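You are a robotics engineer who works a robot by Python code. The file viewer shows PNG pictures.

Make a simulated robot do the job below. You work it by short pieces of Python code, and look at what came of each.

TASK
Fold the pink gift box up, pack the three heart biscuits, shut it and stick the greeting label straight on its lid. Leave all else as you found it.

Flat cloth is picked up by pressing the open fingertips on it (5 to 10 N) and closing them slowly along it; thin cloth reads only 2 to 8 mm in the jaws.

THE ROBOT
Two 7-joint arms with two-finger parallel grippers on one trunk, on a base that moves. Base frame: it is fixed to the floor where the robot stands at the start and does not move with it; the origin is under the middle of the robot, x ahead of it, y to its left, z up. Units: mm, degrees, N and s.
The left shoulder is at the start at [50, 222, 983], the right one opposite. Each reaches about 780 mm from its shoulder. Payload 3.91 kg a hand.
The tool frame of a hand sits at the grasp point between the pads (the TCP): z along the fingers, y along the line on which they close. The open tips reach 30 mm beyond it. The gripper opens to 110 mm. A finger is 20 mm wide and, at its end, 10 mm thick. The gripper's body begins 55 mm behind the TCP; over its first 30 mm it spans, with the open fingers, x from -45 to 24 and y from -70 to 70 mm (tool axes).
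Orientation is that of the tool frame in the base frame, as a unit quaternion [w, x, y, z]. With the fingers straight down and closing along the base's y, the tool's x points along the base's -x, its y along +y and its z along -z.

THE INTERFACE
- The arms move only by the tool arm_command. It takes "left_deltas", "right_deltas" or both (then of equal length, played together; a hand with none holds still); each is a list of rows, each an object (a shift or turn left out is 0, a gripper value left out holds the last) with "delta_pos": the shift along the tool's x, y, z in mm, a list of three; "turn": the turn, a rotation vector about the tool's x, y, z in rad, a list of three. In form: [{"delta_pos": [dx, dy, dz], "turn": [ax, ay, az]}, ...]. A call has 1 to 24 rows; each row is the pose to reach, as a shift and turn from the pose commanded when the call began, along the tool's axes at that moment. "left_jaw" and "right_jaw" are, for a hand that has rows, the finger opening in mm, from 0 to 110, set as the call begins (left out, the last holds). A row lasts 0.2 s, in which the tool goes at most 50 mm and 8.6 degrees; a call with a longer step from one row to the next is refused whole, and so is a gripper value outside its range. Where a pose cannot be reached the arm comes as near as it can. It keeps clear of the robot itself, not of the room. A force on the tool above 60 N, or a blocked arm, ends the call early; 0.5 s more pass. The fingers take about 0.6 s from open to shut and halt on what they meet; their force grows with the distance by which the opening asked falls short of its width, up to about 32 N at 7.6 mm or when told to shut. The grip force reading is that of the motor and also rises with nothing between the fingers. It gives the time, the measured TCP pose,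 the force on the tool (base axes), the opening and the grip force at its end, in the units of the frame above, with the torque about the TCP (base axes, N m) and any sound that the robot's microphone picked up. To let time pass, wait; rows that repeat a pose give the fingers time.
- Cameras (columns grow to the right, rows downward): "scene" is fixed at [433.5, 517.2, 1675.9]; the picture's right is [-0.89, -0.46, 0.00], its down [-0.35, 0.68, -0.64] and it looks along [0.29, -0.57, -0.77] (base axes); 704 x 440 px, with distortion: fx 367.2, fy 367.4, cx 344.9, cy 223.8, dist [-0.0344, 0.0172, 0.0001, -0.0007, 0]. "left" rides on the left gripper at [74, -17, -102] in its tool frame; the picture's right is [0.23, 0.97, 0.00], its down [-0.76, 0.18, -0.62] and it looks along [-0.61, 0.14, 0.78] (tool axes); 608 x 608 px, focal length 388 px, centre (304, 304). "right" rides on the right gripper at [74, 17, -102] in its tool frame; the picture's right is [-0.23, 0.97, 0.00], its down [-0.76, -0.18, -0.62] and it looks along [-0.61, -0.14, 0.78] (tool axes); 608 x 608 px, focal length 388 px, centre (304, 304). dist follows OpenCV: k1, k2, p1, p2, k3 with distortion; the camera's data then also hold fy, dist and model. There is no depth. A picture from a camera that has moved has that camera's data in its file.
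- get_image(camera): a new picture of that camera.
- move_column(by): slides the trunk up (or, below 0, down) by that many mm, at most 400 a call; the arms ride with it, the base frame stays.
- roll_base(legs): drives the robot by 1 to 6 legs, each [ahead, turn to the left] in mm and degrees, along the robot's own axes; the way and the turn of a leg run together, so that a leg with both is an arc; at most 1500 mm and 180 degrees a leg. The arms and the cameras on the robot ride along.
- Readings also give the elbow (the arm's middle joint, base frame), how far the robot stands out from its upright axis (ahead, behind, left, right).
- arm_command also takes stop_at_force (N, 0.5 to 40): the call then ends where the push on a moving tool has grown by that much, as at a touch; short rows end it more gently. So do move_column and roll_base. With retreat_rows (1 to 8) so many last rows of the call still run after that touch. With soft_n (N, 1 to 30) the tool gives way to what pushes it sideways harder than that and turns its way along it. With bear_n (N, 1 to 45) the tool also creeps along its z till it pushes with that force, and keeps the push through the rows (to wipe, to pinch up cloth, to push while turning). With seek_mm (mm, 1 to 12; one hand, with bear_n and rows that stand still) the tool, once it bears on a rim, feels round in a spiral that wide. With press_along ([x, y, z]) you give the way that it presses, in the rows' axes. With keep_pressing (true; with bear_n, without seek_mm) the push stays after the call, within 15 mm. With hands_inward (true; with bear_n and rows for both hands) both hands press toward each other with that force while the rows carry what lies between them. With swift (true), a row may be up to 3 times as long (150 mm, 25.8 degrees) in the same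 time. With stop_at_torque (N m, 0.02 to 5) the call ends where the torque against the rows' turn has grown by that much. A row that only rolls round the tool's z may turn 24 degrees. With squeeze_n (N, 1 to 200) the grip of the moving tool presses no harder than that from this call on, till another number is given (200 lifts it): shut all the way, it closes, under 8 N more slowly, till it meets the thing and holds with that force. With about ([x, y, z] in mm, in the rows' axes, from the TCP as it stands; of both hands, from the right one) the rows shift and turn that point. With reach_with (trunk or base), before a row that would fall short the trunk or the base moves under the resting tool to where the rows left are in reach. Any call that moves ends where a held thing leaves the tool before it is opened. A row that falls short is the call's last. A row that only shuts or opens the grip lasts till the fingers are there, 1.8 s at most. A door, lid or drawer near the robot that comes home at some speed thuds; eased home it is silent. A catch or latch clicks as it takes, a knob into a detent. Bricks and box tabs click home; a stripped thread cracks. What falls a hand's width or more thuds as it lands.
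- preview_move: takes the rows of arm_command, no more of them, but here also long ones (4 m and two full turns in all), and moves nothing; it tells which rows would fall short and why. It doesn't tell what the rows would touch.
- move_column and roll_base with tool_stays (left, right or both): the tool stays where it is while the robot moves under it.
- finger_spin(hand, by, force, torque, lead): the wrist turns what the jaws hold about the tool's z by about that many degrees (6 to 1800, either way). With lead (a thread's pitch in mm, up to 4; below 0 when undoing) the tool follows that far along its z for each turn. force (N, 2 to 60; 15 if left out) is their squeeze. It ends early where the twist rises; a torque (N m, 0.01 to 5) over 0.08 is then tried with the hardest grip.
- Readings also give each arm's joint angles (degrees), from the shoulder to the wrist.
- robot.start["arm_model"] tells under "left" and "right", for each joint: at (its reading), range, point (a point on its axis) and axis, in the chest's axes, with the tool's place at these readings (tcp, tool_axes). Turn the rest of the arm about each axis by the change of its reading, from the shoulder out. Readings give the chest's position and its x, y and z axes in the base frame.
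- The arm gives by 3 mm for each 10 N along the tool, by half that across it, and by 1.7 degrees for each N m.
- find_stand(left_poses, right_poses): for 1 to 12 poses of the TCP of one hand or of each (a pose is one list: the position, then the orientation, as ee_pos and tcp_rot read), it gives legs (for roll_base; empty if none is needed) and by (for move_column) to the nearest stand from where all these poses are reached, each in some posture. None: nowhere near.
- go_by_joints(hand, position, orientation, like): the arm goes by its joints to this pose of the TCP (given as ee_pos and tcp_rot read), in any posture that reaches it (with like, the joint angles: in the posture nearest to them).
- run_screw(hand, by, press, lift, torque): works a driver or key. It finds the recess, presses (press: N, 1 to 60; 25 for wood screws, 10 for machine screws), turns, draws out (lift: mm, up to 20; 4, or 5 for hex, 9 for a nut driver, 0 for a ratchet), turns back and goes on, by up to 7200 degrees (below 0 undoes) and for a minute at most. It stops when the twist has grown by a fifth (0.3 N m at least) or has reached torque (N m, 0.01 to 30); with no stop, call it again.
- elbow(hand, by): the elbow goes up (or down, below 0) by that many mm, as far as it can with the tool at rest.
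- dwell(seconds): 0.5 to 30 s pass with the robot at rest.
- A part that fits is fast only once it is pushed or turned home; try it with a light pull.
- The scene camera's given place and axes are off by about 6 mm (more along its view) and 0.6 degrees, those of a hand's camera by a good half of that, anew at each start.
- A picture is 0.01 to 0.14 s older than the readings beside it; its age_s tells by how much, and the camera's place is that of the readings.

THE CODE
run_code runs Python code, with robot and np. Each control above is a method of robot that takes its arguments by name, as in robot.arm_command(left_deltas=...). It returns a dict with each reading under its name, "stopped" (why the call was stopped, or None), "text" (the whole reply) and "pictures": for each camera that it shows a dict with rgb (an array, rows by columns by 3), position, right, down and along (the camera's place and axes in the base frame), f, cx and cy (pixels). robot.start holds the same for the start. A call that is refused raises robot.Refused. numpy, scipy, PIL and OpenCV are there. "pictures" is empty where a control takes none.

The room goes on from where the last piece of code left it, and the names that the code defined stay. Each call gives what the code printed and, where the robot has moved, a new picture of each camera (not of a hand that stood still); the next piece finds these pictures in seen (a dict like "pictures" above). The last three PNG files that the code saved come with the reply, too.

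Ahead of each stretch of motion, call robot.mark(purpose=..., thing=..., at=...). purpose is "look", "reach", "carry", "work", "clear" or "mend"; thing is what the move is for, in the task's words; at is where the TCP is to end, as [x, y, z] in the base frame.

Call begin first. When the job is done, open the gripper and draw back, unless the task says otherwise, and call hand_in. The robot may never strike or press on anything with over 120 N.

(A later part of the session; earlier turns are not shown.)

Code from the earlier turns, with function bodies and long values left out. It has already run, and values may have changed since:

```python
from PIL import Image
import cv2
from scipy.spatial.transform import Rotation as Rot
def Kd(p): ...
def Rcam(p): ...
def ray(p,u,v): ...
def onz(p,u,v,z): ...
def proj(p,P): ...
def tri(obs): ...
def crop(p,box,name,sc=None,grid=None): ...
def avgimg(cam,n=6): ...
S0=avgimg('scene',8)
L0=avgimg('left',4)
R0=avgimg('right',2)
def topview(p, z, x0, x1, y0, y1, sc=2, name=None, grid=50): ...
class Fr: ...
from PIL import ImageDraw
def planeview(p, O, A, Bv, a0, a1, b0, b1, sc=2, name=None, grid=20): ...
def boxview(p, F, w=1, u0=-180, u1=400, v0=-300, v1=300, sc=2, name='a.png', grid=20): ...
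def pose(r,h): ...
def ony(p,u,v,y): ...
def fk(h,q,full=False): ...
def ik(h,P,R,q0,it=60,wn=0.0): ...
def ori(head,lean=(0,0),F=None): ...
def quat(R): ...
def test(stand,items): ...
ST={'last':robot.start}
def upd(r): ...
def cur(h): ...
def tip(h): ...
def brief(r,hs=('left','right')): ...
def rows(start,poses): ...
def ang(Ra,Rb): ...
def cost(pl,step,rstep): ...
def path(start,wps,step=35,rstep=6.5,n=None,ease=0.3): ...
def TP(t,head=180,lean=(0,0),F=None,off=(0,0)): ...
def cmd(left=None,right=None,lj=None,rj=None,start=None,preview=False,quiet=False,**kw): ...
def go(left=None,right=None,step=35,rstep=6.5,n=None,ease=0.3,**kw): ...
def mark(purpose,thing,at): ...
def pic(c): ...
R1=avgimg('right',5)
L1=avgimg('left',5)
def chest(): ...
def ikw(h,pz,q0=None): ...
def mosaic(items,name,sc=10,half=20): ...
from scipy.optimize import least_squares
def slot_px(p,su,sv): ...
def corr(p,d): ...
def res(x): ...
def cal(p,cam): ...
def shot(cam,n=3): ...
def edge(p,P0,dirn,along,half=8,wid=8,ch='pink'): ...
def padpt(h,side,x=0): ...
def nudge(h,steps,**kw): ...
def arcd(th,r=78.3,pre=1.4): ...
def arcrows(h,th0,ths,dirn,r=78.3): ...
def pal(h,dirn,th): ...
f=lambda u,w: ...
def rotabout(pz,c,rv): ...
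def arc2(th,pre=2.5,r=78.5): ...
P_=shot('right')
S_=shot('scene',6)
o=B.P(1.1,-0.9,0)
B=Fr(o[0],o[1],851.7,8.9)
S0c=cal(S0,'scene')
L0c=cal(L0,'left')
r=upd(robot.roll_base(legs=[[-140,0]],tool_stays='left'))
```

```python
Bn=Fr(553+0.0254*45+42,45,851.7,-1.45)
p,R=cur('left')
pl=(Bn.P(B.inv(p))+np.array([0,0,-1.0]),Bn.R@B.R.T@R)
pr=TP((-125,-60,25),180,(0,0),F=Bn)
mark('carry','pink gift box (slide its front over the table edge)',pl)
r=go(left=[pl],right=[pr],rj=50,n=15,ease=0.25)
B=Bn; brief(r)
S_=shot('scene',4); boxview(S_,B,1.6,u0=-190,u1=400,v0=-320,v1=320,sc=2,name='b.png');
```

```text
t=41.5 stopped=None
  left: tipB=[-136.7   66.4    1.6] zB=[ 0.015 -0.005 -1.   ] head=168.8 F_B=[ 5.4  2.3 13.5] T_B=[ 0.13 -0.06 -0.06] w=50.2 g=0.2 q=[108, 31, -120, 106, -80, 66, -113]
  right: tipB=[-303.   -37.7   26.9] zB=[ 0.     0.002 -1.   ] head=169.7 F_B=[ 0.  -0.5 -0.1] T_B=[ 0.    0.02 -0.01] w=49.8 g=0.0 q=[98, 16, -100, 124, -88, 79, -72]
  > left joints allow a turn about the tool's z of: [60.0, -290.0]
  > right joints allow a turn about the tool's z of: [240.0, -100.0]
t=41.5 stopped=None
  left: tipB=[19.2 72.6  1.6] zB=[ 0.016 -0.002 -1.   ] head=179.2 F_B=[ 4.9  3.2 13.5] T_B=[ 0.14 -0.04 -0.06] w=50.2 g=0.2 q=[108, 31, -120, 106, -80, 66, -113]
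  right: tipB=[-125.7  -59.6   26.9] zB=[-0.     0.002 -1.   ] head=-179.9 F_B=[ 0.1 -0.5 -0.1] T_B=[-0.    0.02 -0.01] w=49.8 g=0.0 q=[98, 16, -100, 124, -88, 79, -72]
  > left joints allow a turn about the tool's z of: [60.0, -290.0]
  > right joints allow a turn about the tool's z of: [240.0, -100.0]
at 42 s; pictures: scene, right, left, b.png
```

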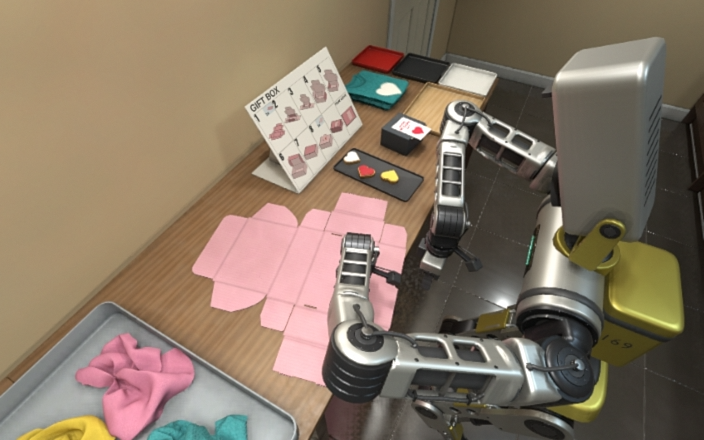

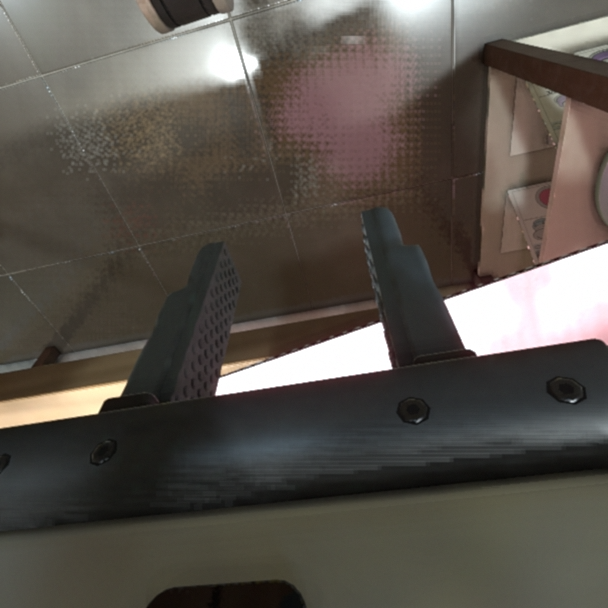

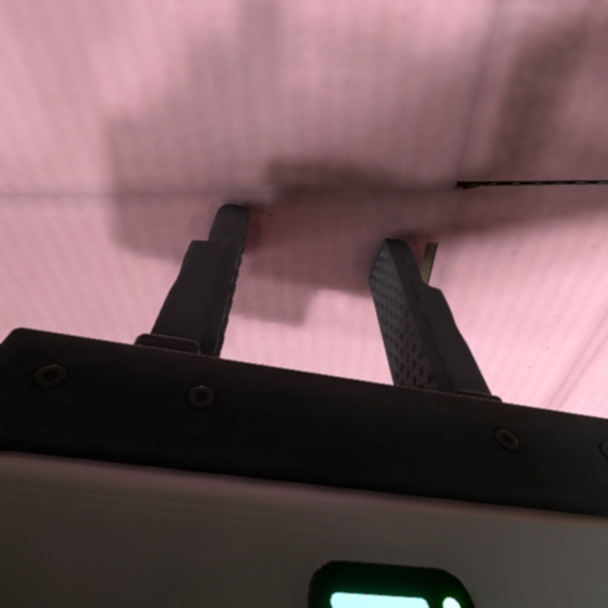

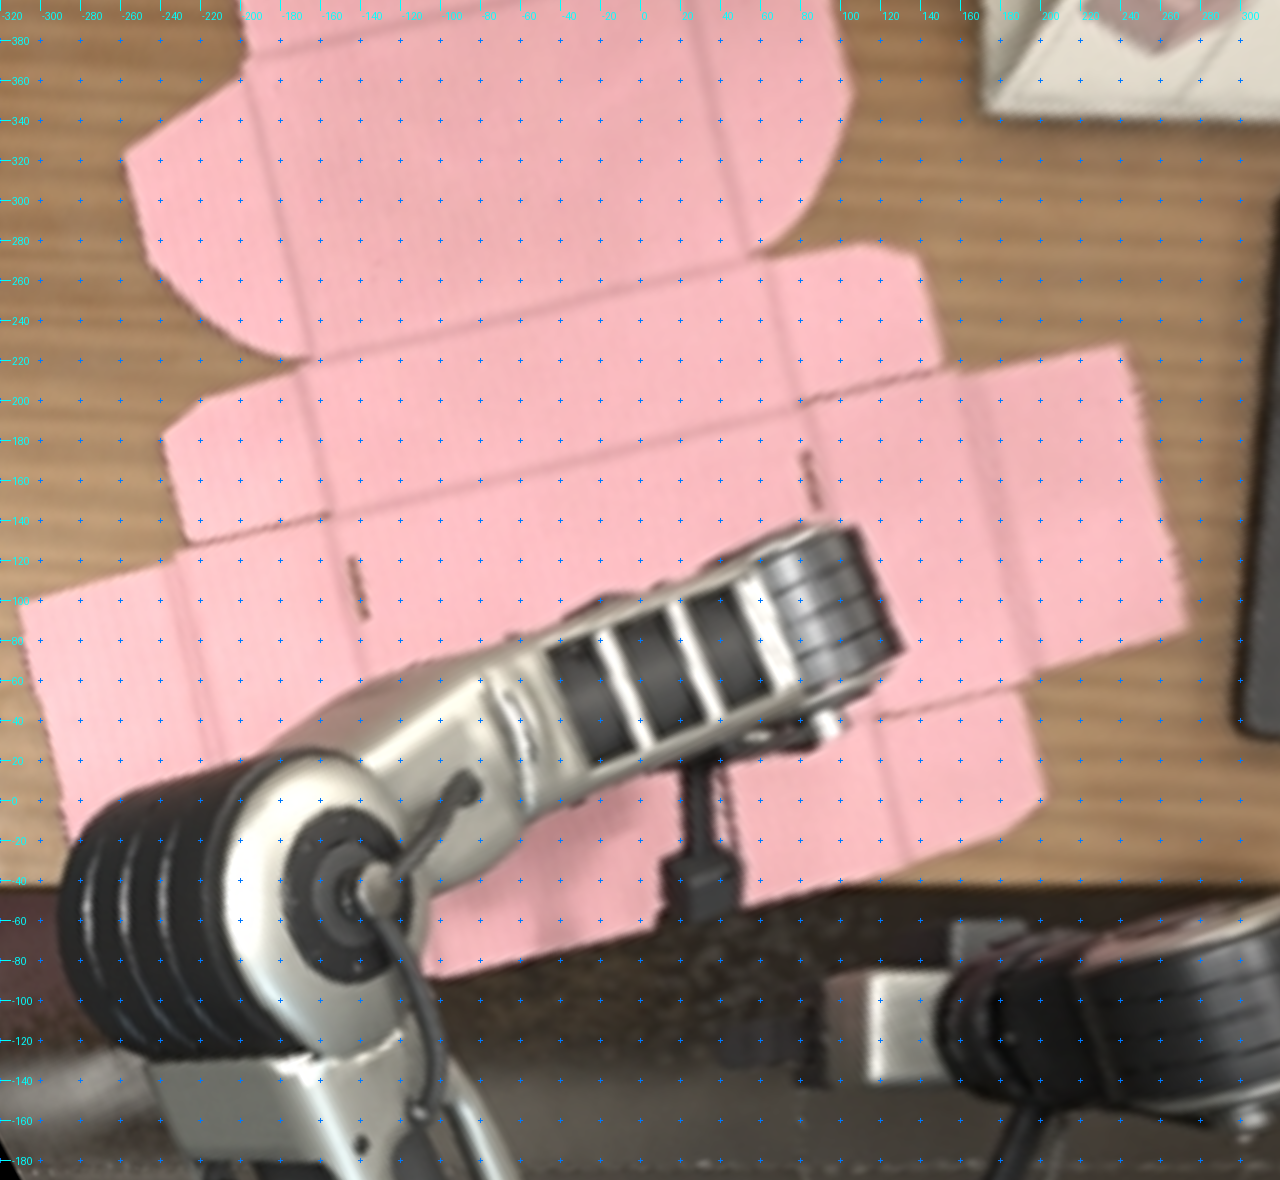

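```python
T=Fr(*Bn.o,Bn.a)   # table-edge frame: the edge is at u=-42
# outline segments of the flat blank (right half mirrored)
def segs(parts):
    D={'tuck':[((384,-90),(384,90)),((315,108),(360,108)),((315,-108),(360,-108))],
       'dust':[((228,181.3),(278,181.3)),((228,-181.3),(278,-181.3))],
       'bear':[((90,194.7),(136,194.7)),((90,-194.7),(136,-194.7))],
       'fear':[((-90,194.7),(-136,194.7)),((-90,-194.7),(-136,-194.7))],
       'side':[((76.5,215),(73.7,280)),((76.5,-215),(73.7,-280)),((-76.5,215),(-73.7,280)),((-76.5,-215),(-73.7,-280)),((-22,283.9),(22,283.9)),((-22,-283.9),(22,-283.9))],
       'front':[((-157.3,15),(-157.3,115)),((-157.3,-15),(-157.3,-115))]}
    return [s for k in parts for s in D[k]]
def pinkness(rgb):
    a=rgb.astype(float); return a[...,2]+0.5*(a[...,0]-a[...,1])*2
def fitflat(p,F,parts,half=6,w=1.0):
    for it in range(3):
        A=[];b=[]
        for (a0,a1) in segs(parts):
            a0=np.array(a0,float);a1=np.array(a1,float); d=(a1-a0)/np.linalg.norm(a1-a0); n=np.array([d[1],-d[0]])
            for t in np.linspace(.15,.85,4):
                m=a0+(a1-a0)*t
                im=planeview(p,F.P(*m,w),F.D(*n,0),F.D(*d,0),-half,half,-4,4,5)
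                s=pinkness(im).mean(0); g=np.abs(np.gradient(cv2.GaussianBlur(s[None],(0,0),2)[0])); i=g[3:-3].argmax()+3
                ends=[im[:,:4].reshape(-1,3).mean(0),im[:,-4:].reshape(-1,3).mean(0)]
                if g[i]<1.5 or not any(e[0]>170 and e[0]-e[1]>25 and e[2]>e[1]-5 for e in ends): continue
                A.append([n[0],n[1],np.radians(1)*(-n[0]*m[1]+n[1]*m[0])]); b.append(-half+(i+.5)/5)
        A=np.array(A);b=np.array(b); x=least_squares(lambda x:A@x-b,np.zeros(3),loss='soft_l1',f_scale=0.7).x
        o=F.P(x[0],x[1],0); F=Fr(o[0],o[1],F.o[2],F.a+x[2])
    print('n',len(b),'res',np.median(np.abs(A@x-b)).round(2),F.o.round(1),round(F.a,2)); return F
o=T.P(92.5,19,0); B=fitflat(S_,Fr(o[0],o[1],851.7,11.65),['tuck','dust','bear','fear','side','front'])
print(T.inv(B.o))
L_=shot('left'); boxview(L_,B,1.6,u0=-170,u1=40,v0=-40,v1=220,sc=4,name='a.png',grid=10);
brief(ST['last'])
```

```text
n 59 res 0.32 [688.4  60.4 851.7] 11.79
[91.7995346  17.69036896  0.        ]
t=41.5 stopped=None
  left: tipB=[-58.1  70.1   1.6] zB=[ 0.015 -0.006 -1.   ] head=165.9 F_B=[ 5.5  2.  13.5] T_B=[ 0.13 -0.07 -0.06] w=50.2 g=0.2 q=[108, 31, -120, 106, -80, 66, -113]
  right: tipB=[-229.4  -25.5   26.9] zB=[ 0.     0.002 -1.   ] head=166.8 F_B=[-0.  -0.5 -0.1] T_B=[ 0.    0.02 -0.01] w=49.8 g=0.0 q=[98, 16, -100, 124, -88, 79, -72]
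  > left joints allow a turn about the tool's z of: [60.0, -290.0]
  > right joints allow a turn about the tool's z of: [240.0, -100.0]
at 42 s; pictures: a.png
```

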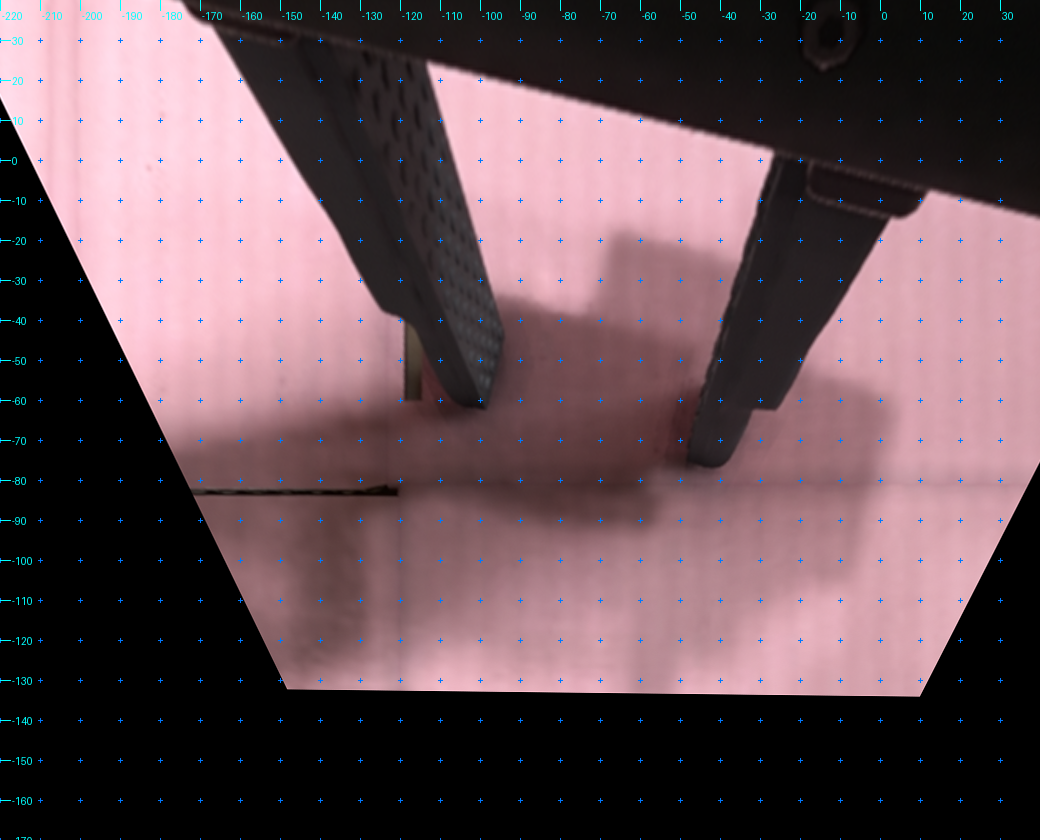

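```python
o=B.P(-0.8,0,0); B=Fr(o[0],o[1],851.7,B.a)
def rotm(axis_pt,axis,deg):
    M=np.eye(4); R=Rot.from_rotvec(np.array(axis,float)*np.radians(deg)).as_matrix(); M[:3,:3]=R; M[:3,3]=np.array(axis_pt,float)-R@np.array(axis_pt,float); return M
A0=dict(front=0,back=0,lid=0,tuck=0,feL=0,feR=0,beL=0,beR=0,sideL=0,sideR=0,inL=0,inR=0,dustL=0,dustR=0)
def panels(A,F=None,M0=None):
    F=F or B; A={**A0,**A}; out={}
    W=np.eye(4); W[:3,:3]=F.R; W[:3,3]=F.o
    if M0 is not None: W=W@M0
    def put(n,M,poly): out[n]=(M[:3,:3]@np.c_[np.array(poly,float),np.zeros(len(poly))].T).T+M[:3,3]
    put('base',W,[(-80,-123.5),(80,-123.5),(80,123.5),(-80,123.5)])
    Mf=W@rotm((-79.5,0,0),(0,1,0),A['front']); put('front',Mf,[(-79.5,-120),(-79.5,120),(-157.3,120),(-157.3,-120)])
    Mb=W@rotm((79.5,0,0),(0,-1,0),A['back']); put('back',Mb,[(79.5,-120),(157.3,-120),(157.3,120),(79.5,120)])
    Ml=Mb@rotm((157.3,0,0),(0,-1,0),A['lid']); put('lid',Ml,[(157.3,-112.5),(311,-112.5),(311,112.5),(157.3,112.5)])
    Mt=Ml@rotm((311,0,0),(0,-1,0),A['tuck']); put('tuck',Mt,[(311,-108),(366,-107),(379,-101),(384,-88),(384,88),(379,101),(366,107),(311,108)])
    for s,k in ((1,'L'),(-1,'R')):
        ear=[(82,120),(82,191),(86,194.7),(139,194.7),(152,169),(155.5,120)]
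        put('fe'+k,Mf@rotm((0,s*120,0),(s,0,0),A['fe'+k]),[(-a,s*b) for a,b in ear])
        put('be'+k,Mb@rotm((0,s*120,0),(s,0,0),A['be'+k]),[(a,s*b) for a,b in ear])
        Ms=W@rotm((0,s*123.5,0),(s,0,0),A['side'+k]); put('side'+k,Ms,[(-81,s*123.5),(81,s*123.5),(81,s*202),(-81,s*202)])
        M1=Ms@rotm((0,s*202,0),(s,0,0),A['in'+k]/2); M2=M1@rotm((0,s*208.7,0),(s,0,0),A['in'+k]/2)
        put('in'+k,M2,[(-76.7,s*208.7),(76.7,s*208.7),(73.5,s*283.9),(-73.5,s*283.9)])
        put('dust'+k,Ml@rotm((0,s*112,0),(s,0,0),A['dust'+k]),[(159,s*112),(163,s*126),(176,s*146),(198,s*166),(225,s*181.3),(281,s*181.3),(304,s*112)])
    return out
def samp(poly,d=6):
    pts=[]
    for i in range(1,len(poly)-1):
        a,b,c=poly[0],poly[i],poly[i+1]; n=int(max(np.linalg.norm(b-a),np.linalg.norm(c-a),np.linalg.norm(c-b))/d)+1
        I,J=np.mgrid[:n+1,:n+1]; m=I+J<=n; pts.append(a+np.outer(I[m]/n,b-a)+np.outer(J[m]/n,c-a))
    return np.vstack(pts)
def hboxes(h,w):
    cy=17 if h=='right' else -17
    return {'f+':((-10,w/2,0),(10,w/2+10,30)),'f-':((-10,-w/2-10,0),(10,-w/2,30)),'F+':((-10,w/2,-55),(10,w/2+16,0)),'F-':((-10,-w/2-16,-55),(10,-w/2,0)),
      'body':((-45,-70,-115),(24,70,-55)),'blk':((-66,-25,-140),(-30,25,-85)),'wrist':((-43,-43,-230),(43,43,-115)),'cam':((56,cy-19,-128),(100,cy+19,-88)),'brk':((30,cy-14,-150),(75,cy+10,-115))}
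def bsdf(Q,lo,hi):
    lo=np.array(lo);hi=np.array(hi); q=np.abs(Q-(lo+hi)/2)-(hi-lo)/2
    return np.linalg.norm(np.maximum(q,0),axis=1)+np.minimum(q.max(1),0)
def hdist(h,pz,w,pts,skip=()):
    Q=(pts-pz[0])@pz[1]; d={k:bsdf(Q,*b).min() for k,b in hboxes(h,w).items() if k not in skip}; k=min(d,key=d.get); return round(d[k],1),k
def hpts(h,pz,w):
    out=[]
    for k,(lo,hi) in hboxes(h,w).items():
        g=np.array(np.meshgrid(*[np.linspace(lo[i],hi[i],max(2,int((hi[i]-lo[i])/10)+1)) for i in range(3)])).reshape(3,-1).T; out.append(g)
    return np.vstack(out)@pz[1].T+pz[0]
def hh(pl,wl,pr,wr): return hdist('left',pl,wl,hpts('right',pr,wr))
def hbox(h,pz,w,A,F=None,M0=None,skip=(),top=2):
    res=[(hdist(h,pz,w,samp(poly),skip),n) for n,poly in panels(A,F,M0).items()]
    res.sort(key=lambda x:x[0][0]); return ' '.join(f'{n}/{k}:{d}' for (d,k),n in res[:top])
def overlay(p,A,name,F=None,M0=None,box=None,sc=2,only=None):
    H,W_=p['rgb'].shape[:2]; box=box or (0,0,W_,H)
    im=Image.fromarray(p['rgb']).crop(box); im=im.resize((im.size[0]*sc,im.size[1]*sc),Image.BICUBIC); d=ImageDraw.Draw(im)
    for n,poly in panels(A,F,M0).items():
        if only and n not in only: continue
        for a,b in zip(poly,np.roll(poly,-1,0)):
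            P=a+np.outer(np.linspace(0,1,12),b-a); ok=(P-p['position'])@np.array(p['along'])>15
            uv=(proj(p,P)[ok]-box[:2]+.5)*sc
            if len(uv)>1: d.line([tuple(x) for x in uv],fill=(0,200,255),width=1)
    im.save(name)
FING=('f+','f-','F+','F-')
# left hand: near pad (+y) ramp under the front wall
def frontpose(th,tilt,depth=14,pre=0,v=98,w=60):
    t=np.radians(th); c=np.array([-79.5,v,0])+78*np.array([-np.cos(t),0,np.sin(t)])+1.4*np.array([-np.sin(t),0,-np.cos(t)])+pre*np.array([np.cos(t),0,-np.sin(t)])
    k=np.radians(tilt); return TP(c+depth*np.array([np.sin(k),0,-np.cos(k)]),270,(-tilt,0),off=(0,w/2+.4))
PRh=TP((10,-58,10),180,(0,0))
l0=frontpose(0,25,pre=-6)
wl=[TP((-80,78,28),185,(0,0)),TP((-140,95,32),250,(-18,0)),(l0[0]+B.D(-4,0,22),l0[1]),l0]
wr=[TP((-160,-70,40),172,(0,0)),TP((-50,-68,35),178,(0,0)),PRh]
pl=path(cur('left'),wl,n=20); pr=path(cur('right'),wr,n=20)
for a,b in zip(pl,pr): print(hh(a,60,b,90),hbox('left',a,60,{},top=1),hbox('right',b,90,{},top=1),round(ang(pl[max(0,[id(x) for x in pl].index(id(a))-1)][1],a[1]),1))
for th,tl in ((30,25),(62,28),(90,0),(110,-20),(130,-40)): print(th,hh(frontpose(th,tl),60,PRh,90),ikw('left',frontpose(th,tl))[0].round())
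print(ikw('left',l0)); cmd(left=pl,right=pr,preview=True);
```

```text
(np.float64(26.7), 'cam') base/f+:8.4 front/f+:51.7 0.0
(np.float64(25.3), 'cam') base/f+:15.9 front/f+:47.7 4.1
(np.float64(23.9), 'cam') base/f+:22.8 front/f+:44.0 4.4
(np.float64(22.2), 'cam') base/f+:27.4 front/f+:41.0 4.8
(np.float64(20.0), 'cam') front/f+:27.8 front/f+:39.2 5.3
(np.float64(16.8), 'cam') front/f+:27.3 front/f+:39.3 5.8
(np.float64(17.6), 'cam') front/f+:26.6 front/f+:40.0 6.3
(np.float64(21.1), 'body') front/f+:25.7 front/f+:39.9 6.8
(np.float64(23.5), 'body') front/f+:24.8 front/f+:39.6 7.1
(np.float64(26.7), 'body') front/f+:23.9 front/f+:39.1 7.2
(np.float64(26.2), 'cam') front/f+:23.7 front/f+:38.3 7.2
(np.float64(28.5), 'cam') front/f+:24.2 base/f+:37.3 7.1
(np.float64(33.7), 'cam') front/f+:24.9 base/f+:36.2 6.8
(np.float64(38.0), 'cam') front/f+:25.2 base/f+:35.0 6.3
(np.float64(41.4), 'cam') front/f+:24.4 base/f+:32.7 5.8
(np.float64(45.7), 'cam') front/f+:22.1 base/f+:28.8 5.3
(np.float64(50.1), 'cam') front/f+:18.5 base/f+:24.2 4.8
(np.float64(53.8), 'cam') front/f+:14.0 base/f+:19.4 4.4
(np.float64(57.4), 'cam') front/f+:8.6 base/f+:14.6 3.9
(np.float64(61.1), 'cam') front/f+:5.8 base/f+:10.0 0.0
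30 (np.float64(46.1), 'cam') [ 103.   39. -109.  138. -115.   85.   24.]
62 (np.float64(35.3), 'cam') [ 108.   40. -108.  135. -112.   84.   18.]
90 (np.float64(13.0), 'cam') [ 104.   40. -104.  107.  -81.   83.  -13.]
110 (np.float64(-2.4), 'cam') [ 101.   32. -108.   81.  -62.   90.  -33.]
130 (np.float64(4.3), 'cam') [  94.   17. -119.   48.  -43.  105.  -52.]
(array([  95.11514416,   36.9318646 , -111.70598774,  139.1108512 ,
       -124.19213128,   86.18440384,   28.68335887]), np.float64(1.632702903446565e-13), np.float64(3.126708558324421e-14))
every row is in reach
at 42 s; pictures: scene
```

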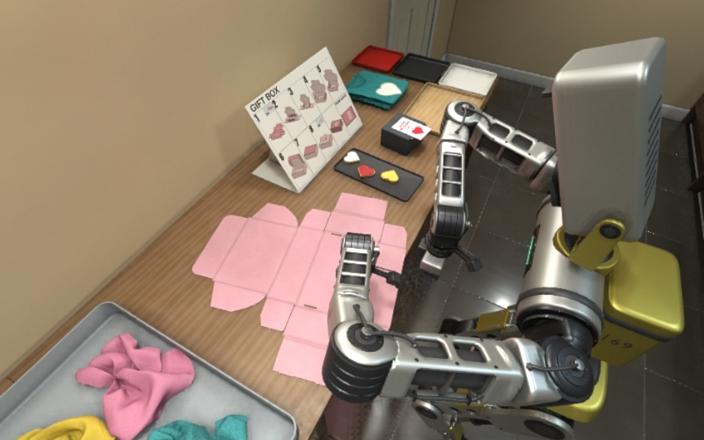

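```python
PRh=TP((10,-70,9),180,(0,0))
wr=[TP((-160,-78,40),172,(0,0)),TP((-50,-76,35),178,(0,0)),PRh]
pl=path(cur('left'),wl,n=18); pr=path(cur('right'),wr,n=18)
print(min(hh(a,60,b,76)[0] for a,b in zip(pl,pr)),max(ang(a[1],b[1]) for a,b in zip(pl,pl[1:])))
mark('reach','front wall of the pink gift box',l0)
r=cmd(left=pl,right=pr,lj=60,rj=76)
mark('work','pink gift box (hold its base down)',TP((10,-70,1)))
r=cmd(right=[cur('right')]*4,bear_n=38,keep_pressing=True)
print(padpt('left',1))
```

```text
22.5 8.023874713194989
t=45.6 stopped=None
  left: tipB=[-134.2  101.    -7.4] zB=[ 0.41   0.002 -0.912] head=-90.4 F_B=[-0.7 -0.3  0.4] T_B=[-0.    0.03 -0.01] w=59.8 g=0.1 q=[113, 28, -129, 140, -120, 71, 38]
  right: tipB=[ 10.3 -69.8   7.6] zB=[-0.002 -0.002 -1.   ] head=-180.0 F_B=[0.6 0.7 0.3] T_B=[0.04 0.02 0.02] w=76.1 g=0.1 q=[91, 6, -99, 64, -84, 82, -134]
  > left joints allow a turn about the tool's z of: [220.0, -170.0]
  > right joints allow a turn about the tool's z of: [310.0, -30.0]
t=46.7 stopped=None
  left: tipB=[-135.8   98.7   -5.8] zB=[ 0.413  0.001 -0.911] head=-90.5 F_B=[ 0.2 -0.4 -1.3] T_B=[ 0.05  0.03 -0.04] w=59.8 g=0.0 q=[112, 28, -129, 140, -120, 71, 38]
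  right: tipB=[ 11.2 -70.1   1.1] zB=[ 0.006  0.001 -1.   ] head=179.9 F_B=[-5.  -3.1 32.3] T_B=[-0.1   0.21  0.02] w=76.1 g=0.0 q=[91, 6, -100, 64, -85, 82, -135]
  > right joints allow a turn about the tool's z of: [310.0, -30.0]
[-163.43083654   99.02896778  -18.33891984]
at 47 s; pictures: scene, right, left
```

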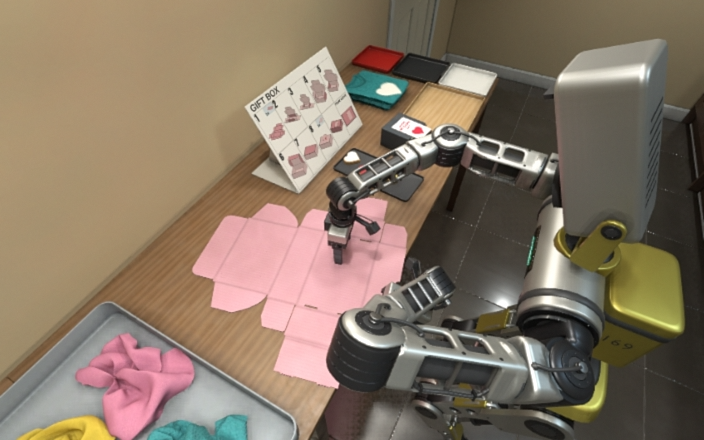

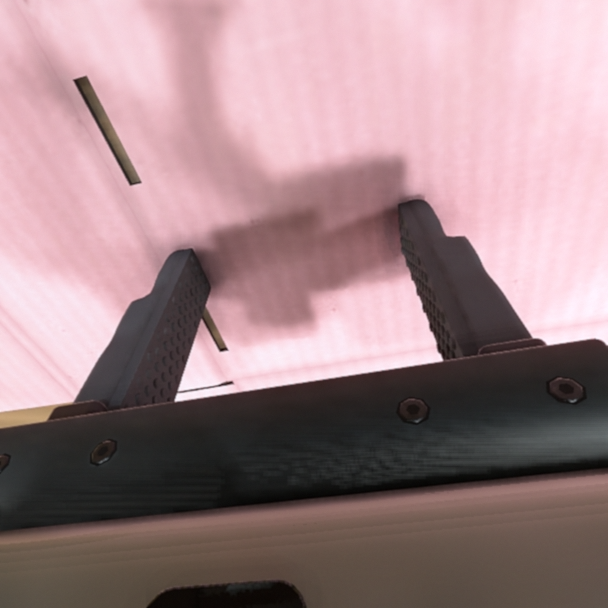

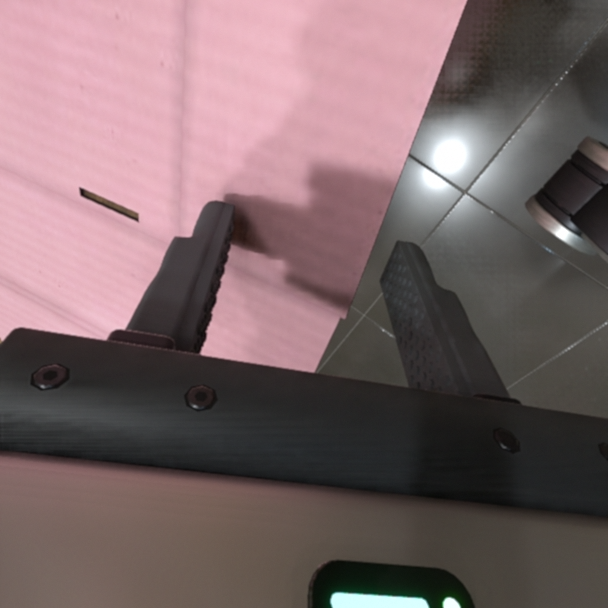

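```python
mark('work','front wall of the pink gift box',frontpose(62,26,18))
pl=[frontpose(0,25,16,-6),frontpose(0,25,16,-1)]+[frontpose(t,25,16,1.5) for t in (3,8,14,20,26,26)]
r=cmd(left=pl); print(padpt('left',1)); La=cal(pic('left'),'left'); overlay(La,{'front':26},'a.png',sc=1)
```

```text
t=48.6 stopped=None
  left: tipB=[-116.7   99.1   30. ] zB=[ 0.417  0.001 -0.909] head=-90.1 F_B=[-4.9  0.3 -3.4] T_B=[0.04 0.04 0.04] w=61.0 g=2.6 q=[118, 32, -125, 138, -112, 70, 30]
  right: tipB=[ 11.4 -70.    1.1] zB=[ 0.004 -0.    -1.   ] head=179.8 F_B=[-4.8 -2.5 36.2] T_B=[-0.07  0.23 -0.05] w=76.1 g=0.1 q=[90, 6, -100, 63, -85, 82, -135]
  > left joints allow a turn about the tool's z of: [210.0, -150.0]
[-144.82467421   99.22569271   17.14769377]
at 49 s; pictures: scene, left, a.png
```

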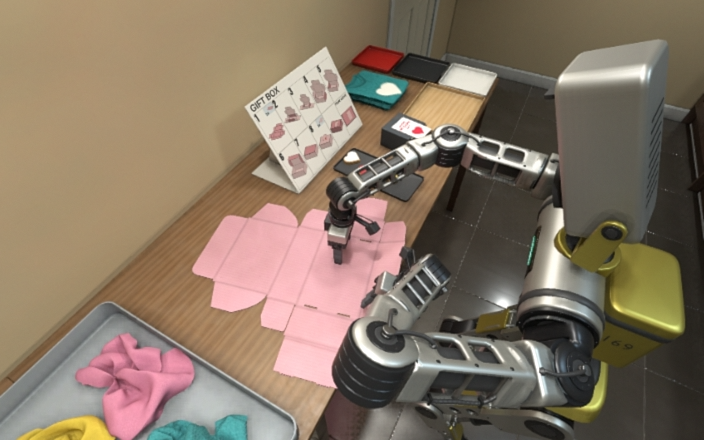

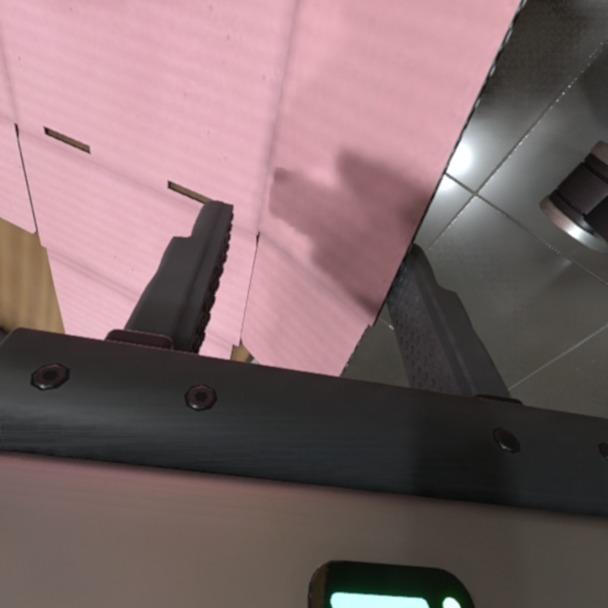

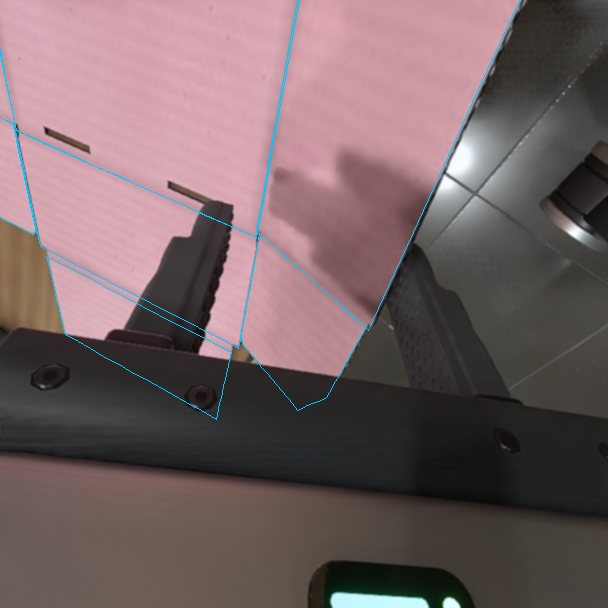

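```python
PV=TP((-79.5,98,36),270,(0,0))
mark('work','front wall of the pink gift box',PV)
pl=[frontpose(31,24,17),frontpose(38,21,19),frontpose(45,17,22),frontpose(52,12,26),frontpose(58,7,30),frontpose(63,3,33),(PV[0]+B.D(-2.5,0,0),PV[1])]
r=cmd(left=pl); print(padpt('left',1))
La=cal(pic('left'),'left'); overlay(La,{'front':66},'a.png',sc=1)
```

```text
t=50.3 stopped=None
  left: tipB=[-83.2  97.4  37.1] zB=[-0.005 -0.009 -1.   ] head=-89.9 F_B=[-5.2 -0.   2.8] T_B=[-0.02  0.07 -0.06] w=61.0 g=2.9 q=[114, 37, -120, 114, -77, 69, -9]
  right: tipB=[ 11.5 -69.8   1.1] zB=[ 0.008 -0.001 -1.   ] head=179.6 F_B=[-3.7 -2.8 37.8] T_B=[-0.15  0.22 -0.14] w=76.1 g=0.1 q=[90, 6, -100, 63, -86, 81, -134]
  > left joints allow a turn about the tool's z of: [160.0, -190.0]
[-114.1310211    97.28735672   37.26385718]
at 50 s; pictures: scene, left, a.png
```

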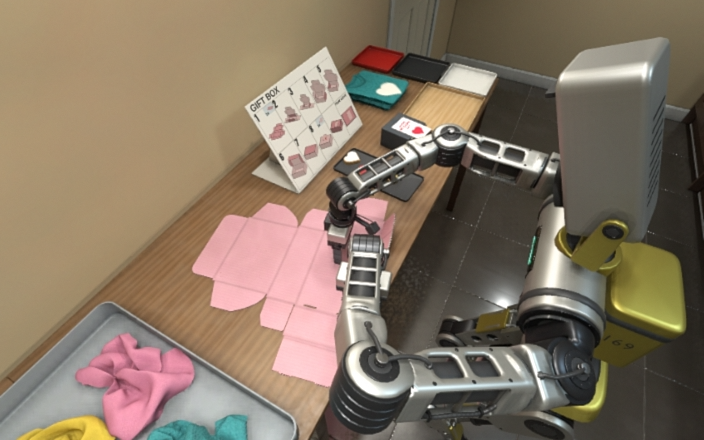

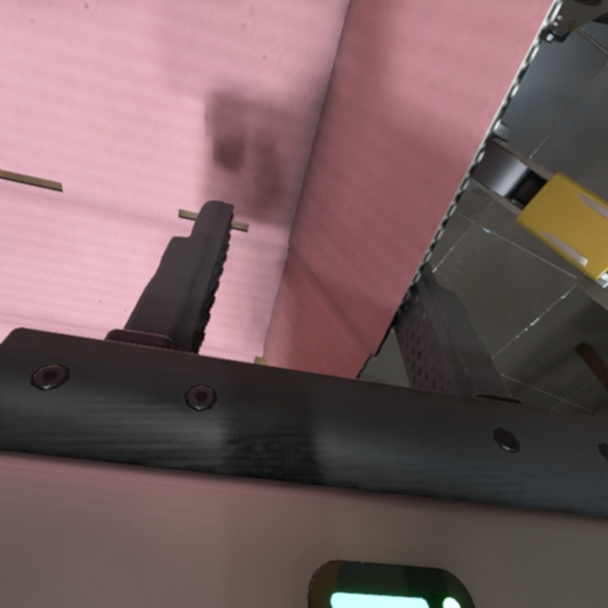

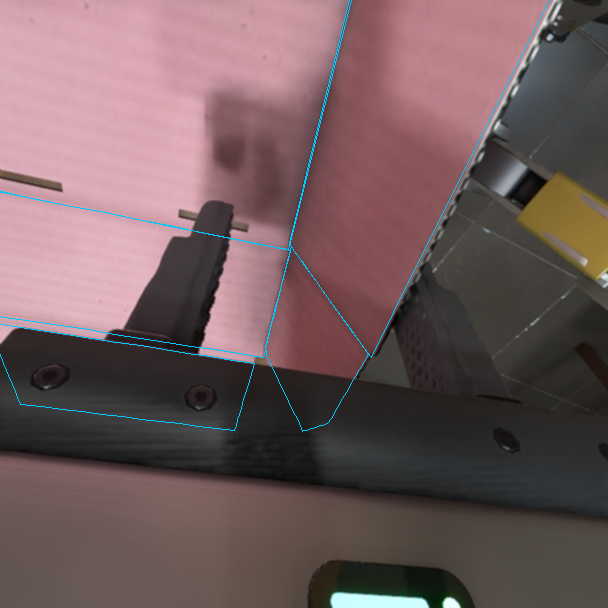

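```python
p,R=cur('left')
PV=TP((-81.5,97.5,36),270,(0,0))
r=cmd(left=[PV]*4,lj=0)
def creaseM(r,h,c,axis):
    p,R=pose(r,h); F=np.array(r[h+'_ft_force']); Tq=np.array(r[h+'_torque'])+np.cross((p-B.P(c))/1000,F); return round(float(Tq@B.D(axis)),3)
print('M',creaseM(r,'left',(-79.5,0,0),(0,1,0)))
La=cal(pic('left'),'left'); overlay(La,{'front':90},'a.png',sc=1)
```

```text
t=51.2 stopped=None
  left: tipB=[-79.   99.1  37.1] zB=[ 0.013  0.003 -1.   ] head=-90.2 F_B=[-1.2 -0.6  3.4] T_B=[-0.16 -0.12 -0.1 ] w=3.0 g=32.1 q=[114, 37, -121, 113, -78, 69, -9]
  right: tipB=[ 11.6 -69.7   1. ] zB=[ 0.008 -0.001 -1.   ] head=179.6 F_B=[-4.6 -1.3 38.9] T_B=[-0.17  0.23 -0.15] w=76.1 g=0.1 q=[90, 6, -100, 63, -86, 81, -134]
  > left joints allow a turn about the tool's z of: [160.0, -190.0]
M -0.204
at 51 s; pictures: scene, left, a.png
```

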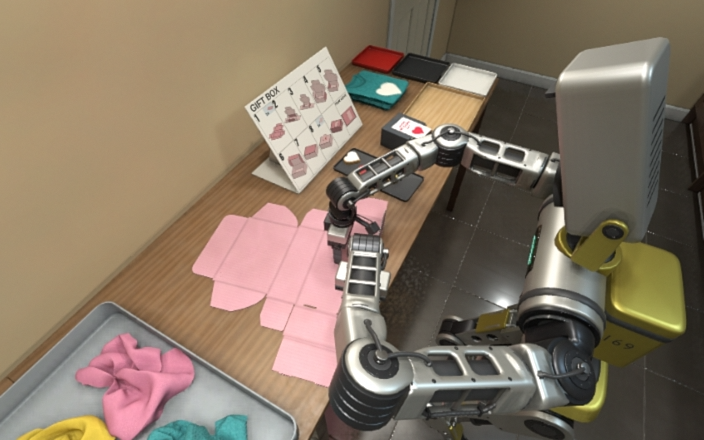

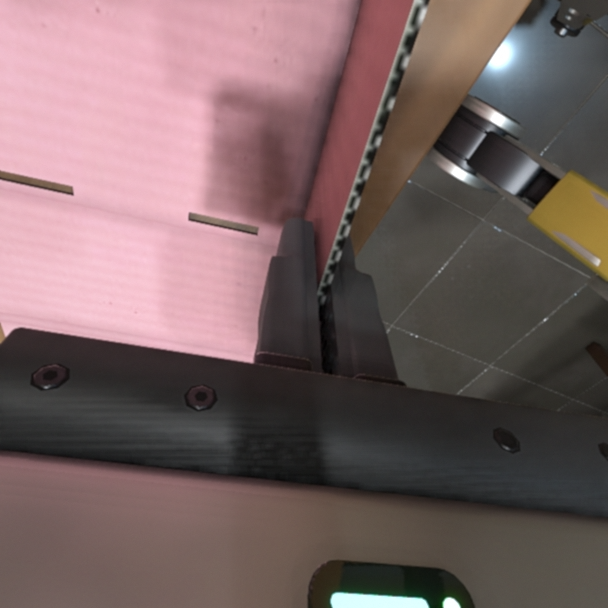

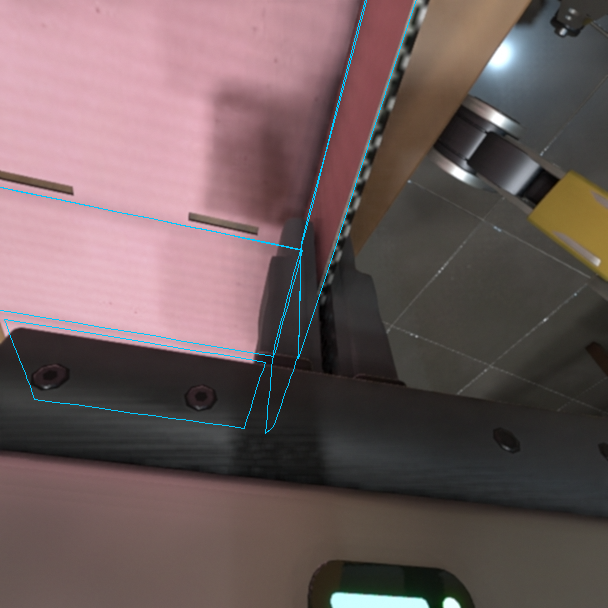

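```python
p0=cur('left'); c=B.P(-79.5,98,0)
ff=lambda a: rotabout(p0,c,B.D(0,a,0))
print([hh(ff(a),3,cur('right'),76) for a in (10,15,20,25)])
mark('work','front wall of the pink gift box',p0)
r=cmd(left=[ff(a) for a in (4,10,16,20,21,17,11,5,1,0,0)])
print('M',creaseM(r,'left',(-79.5,0,0),(0,1,0)))
```

```text
[(np.float64(5.5), 'cam'), (np.float64(-1.9), 'cam'), (np.float64(-1.9), 'cam'), (np.float64(-1.8), 'cam')]
t=53.5 stopped=None
  left: tipB=[-78.2  96.   36.9] zB=[ 0.009  0.002 -1.   ] head=-89.9 F_B=[-1.8 -2.3  1.3] T_B=[-0.14 -0.07 -0.21] w=3.0 g=31.8 q=[116, 36, -122, 113, -76, 68, -10]
  right: tipB=[ 11.6 -69.7   1. ] zB=[ 0.008 -0.001 -1.   ] head=179.6 F_B=[-3.2 -2.  38.6] T_B=[-0.2   0.24 -0.13] w=76.1 g=0.0 q=[91, 6, -100, 63, -85, 82, -134]
  > left joints allow a turn about the tool's z of: [160.0, -190.0]
M -0.195
at 54 s; pictures: scene
```

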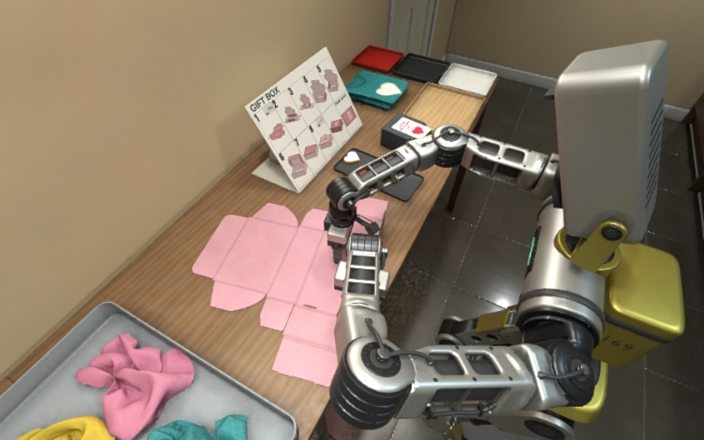

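```python
print(r['text'])
r=upd(robot.dwell(seconds=1.0)); brief(r); print('M',creaseM(r,'left',(-79.5,0,0),(0,1,0)))
S_=shot('scene',4); overlay(S_,{'front':90},'a.png',box=(180,150,480,420),sc=4)
```

```text
time: 53.5
left_ee_pos: [591.2, 138.1, 918.6]
left_tcp_rot: [-0.004, 0.776, -0.63, 0.002]
left_ft_force: [-1.3, -2.6, 1.3]
left_torque: [-0.12, -0.1, -0.21]
left_grip_width: 3.0
left_gripper_force: 31.8
left_joint angles: [115.7, 36.2, -121.5, 113.1, -76.5, 68.4, -9.5]
left_elbow: [476.9, 380.3, 1207.7]
right_ee_pos: [712.9, -5.7, 882.7]
right_tcp_rot: [0.004, -0.099, 0.995, 0.0]
right_ft_force: [-2.7, -2.6, 38.6]
right_still pressing with: 38
right_torque: [-0.24, 0.19, -0.13]
right_grip_width: 76.1
right_gripper_force: 0.0
right_joint angles: [90.6, 5.8, -99.6, 63.2, -85.3, 81.6, -134.4]
right_elbow: [538.3, -232.3, 1110.2]
left joints allow a turn about the tool's z of: [160.0, -190.0]
trunk travel left (down, up): [-354.0, 128.0]
robot x, y, heading: [195.0, -0.2, -0.0]
stands out: [565.0, 293.0, 454.0, 300.0]
chest position: [192.3, -1.1, 1111.6]
chest axes: [[1.0, -0.0024, 0.0039], [0.0024, 1.0, 0.0004], [-0.0039, -0.0004, 1.0]]
t=54.5 stopped=None
  left: tipB=[-78.2  96.   36.9] zB=[ 0.009  0.002 -1.   ] head=-89.9 F_B=[-2.2 -1.9  1.7] T_B=[-0.23 -0.01 -0.23] w=3.0 g=31.7 q=[116, 36, -122, 113, -76, 68, -10]
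  right: tipB=[ 11.6 -69.7   1. ] zB=[ 0.006 -0.001 -1.   ] head=179.6 F_B=[-3.3 -2.8 38. ] T_B=[-0.15  0.23 -0.14] w=76.1 g=0.0 q=[91, 6, -100, 63, -85, 82, -134]
M -0.165
at 55 s; pictures: scene, a.png
```

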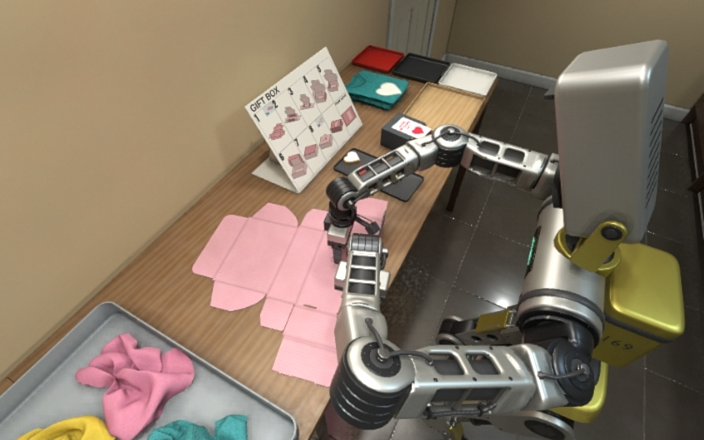

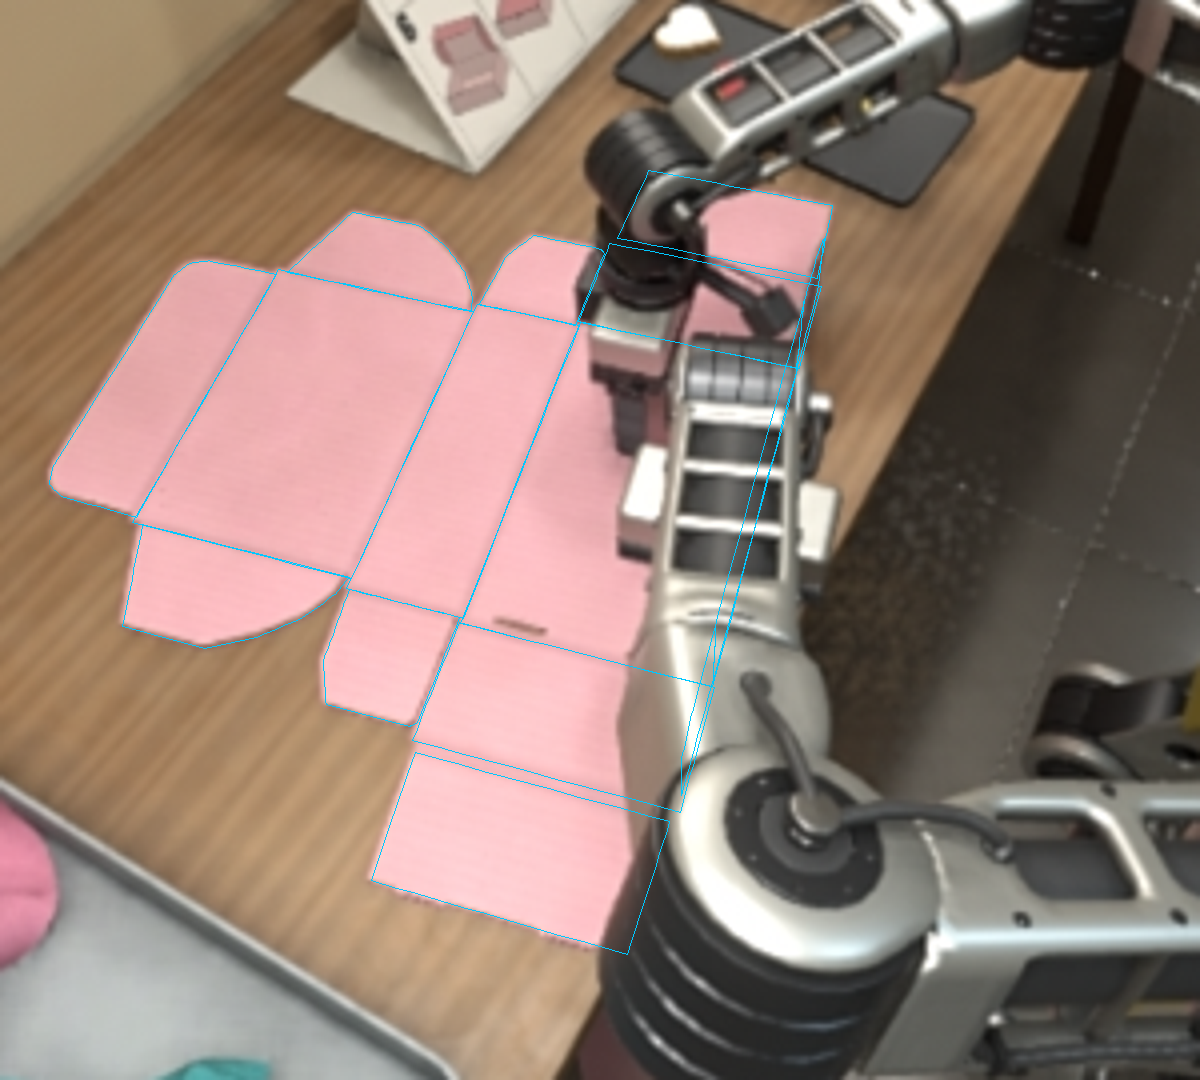

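```python
mark('work','front wall of the pink gift box',cur('left'))
r=cmd(left=[cur('left')]*3,lj=100)
La=shot('left')
def fitang(p,A,key,edges,rng,F=None,M0=None,off=0):
    """angle of fold 'key' that puts the given polygon edges on the strongest picture edges"""
    g=cv2.GaussianBlur(p['rgb'].astype(np.float32),(0,0),1.0); gx=cv2.Sobel(g,-1,1,0); gy=cv2.Sobel(g,-1,0,1); sc=[]
    for a in rng:
        Pn=panels({**A,key:a},F,M0); tot=[]
        for n,i in edges:
            poly=Pn[n]; P=poly[i]+np.outer(np.linspace(.05,.95,40),poly[(i+1)%len(poly)]-poly[i])
            uv=proj(p,P).astype(np.float32); d=uv[-1]-uv[0]; nn=np.array([d[1],-d[0]])/np.linalg.norm(d)
            v=nn[0]*cv2.remap(gx,uv[None,:,0],uv[None,:,1],cv2.INTER_LINEAR)[0]+nn[1]*cv2.remap(gy,uv[None,:,0],uv[None,:,1],cv2.INTER_LINEAR)[0]
            tot.append(np.linalg.norm(v.mean(0)))
        sc.append(sum(tot))
    sc=np.array(sc); pk=[i for i in range(1,len(sc)-1) if sc[i]>=sc[i-1] and sc[i]>=sc[i+1]]; pk.sort(key=lambda i:-sc[i])
    return [(float(rng[i]),int(sc[i])) for i in pk[:3]]
fa=fitang(La,{},'front',[('front',2)],np.arange(30,120,.5)); print(fa)
overlay(La,{'front':fa[0][0]},'a.png',sc=1)
```

```text
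t=56.6 stopped=None
  left: tipB=[-75.1  97.8  34.5] zB=[ 0.009  0.002 -1.   ] head=-89.5 F_B=[ 0.8  0.5 -0.1] T_B=[ 0.    0.01 -0.01] w=100.3 g=0.1 q=[115, 36, -122, 113, -77, 68, -9]
  right: tipB=[ 11.6 -69.7   1. ] zB=[ 0.006 -0.001 -1.   ] head=179.6 F_B=[-3.2 -2.9 38.7] T_B=[-0.15  0.25 -0.13] w=76.1 g=0.1 q=[91, 6, -100, 63, -85, 82, -134]
  > left joints allow a turn about the tool's z of: [160.0, -190.0]
[(54.5, 94), (98.5, 20), (97.5, 9)]
at 57 s; pictures: scene, left, a.png
```

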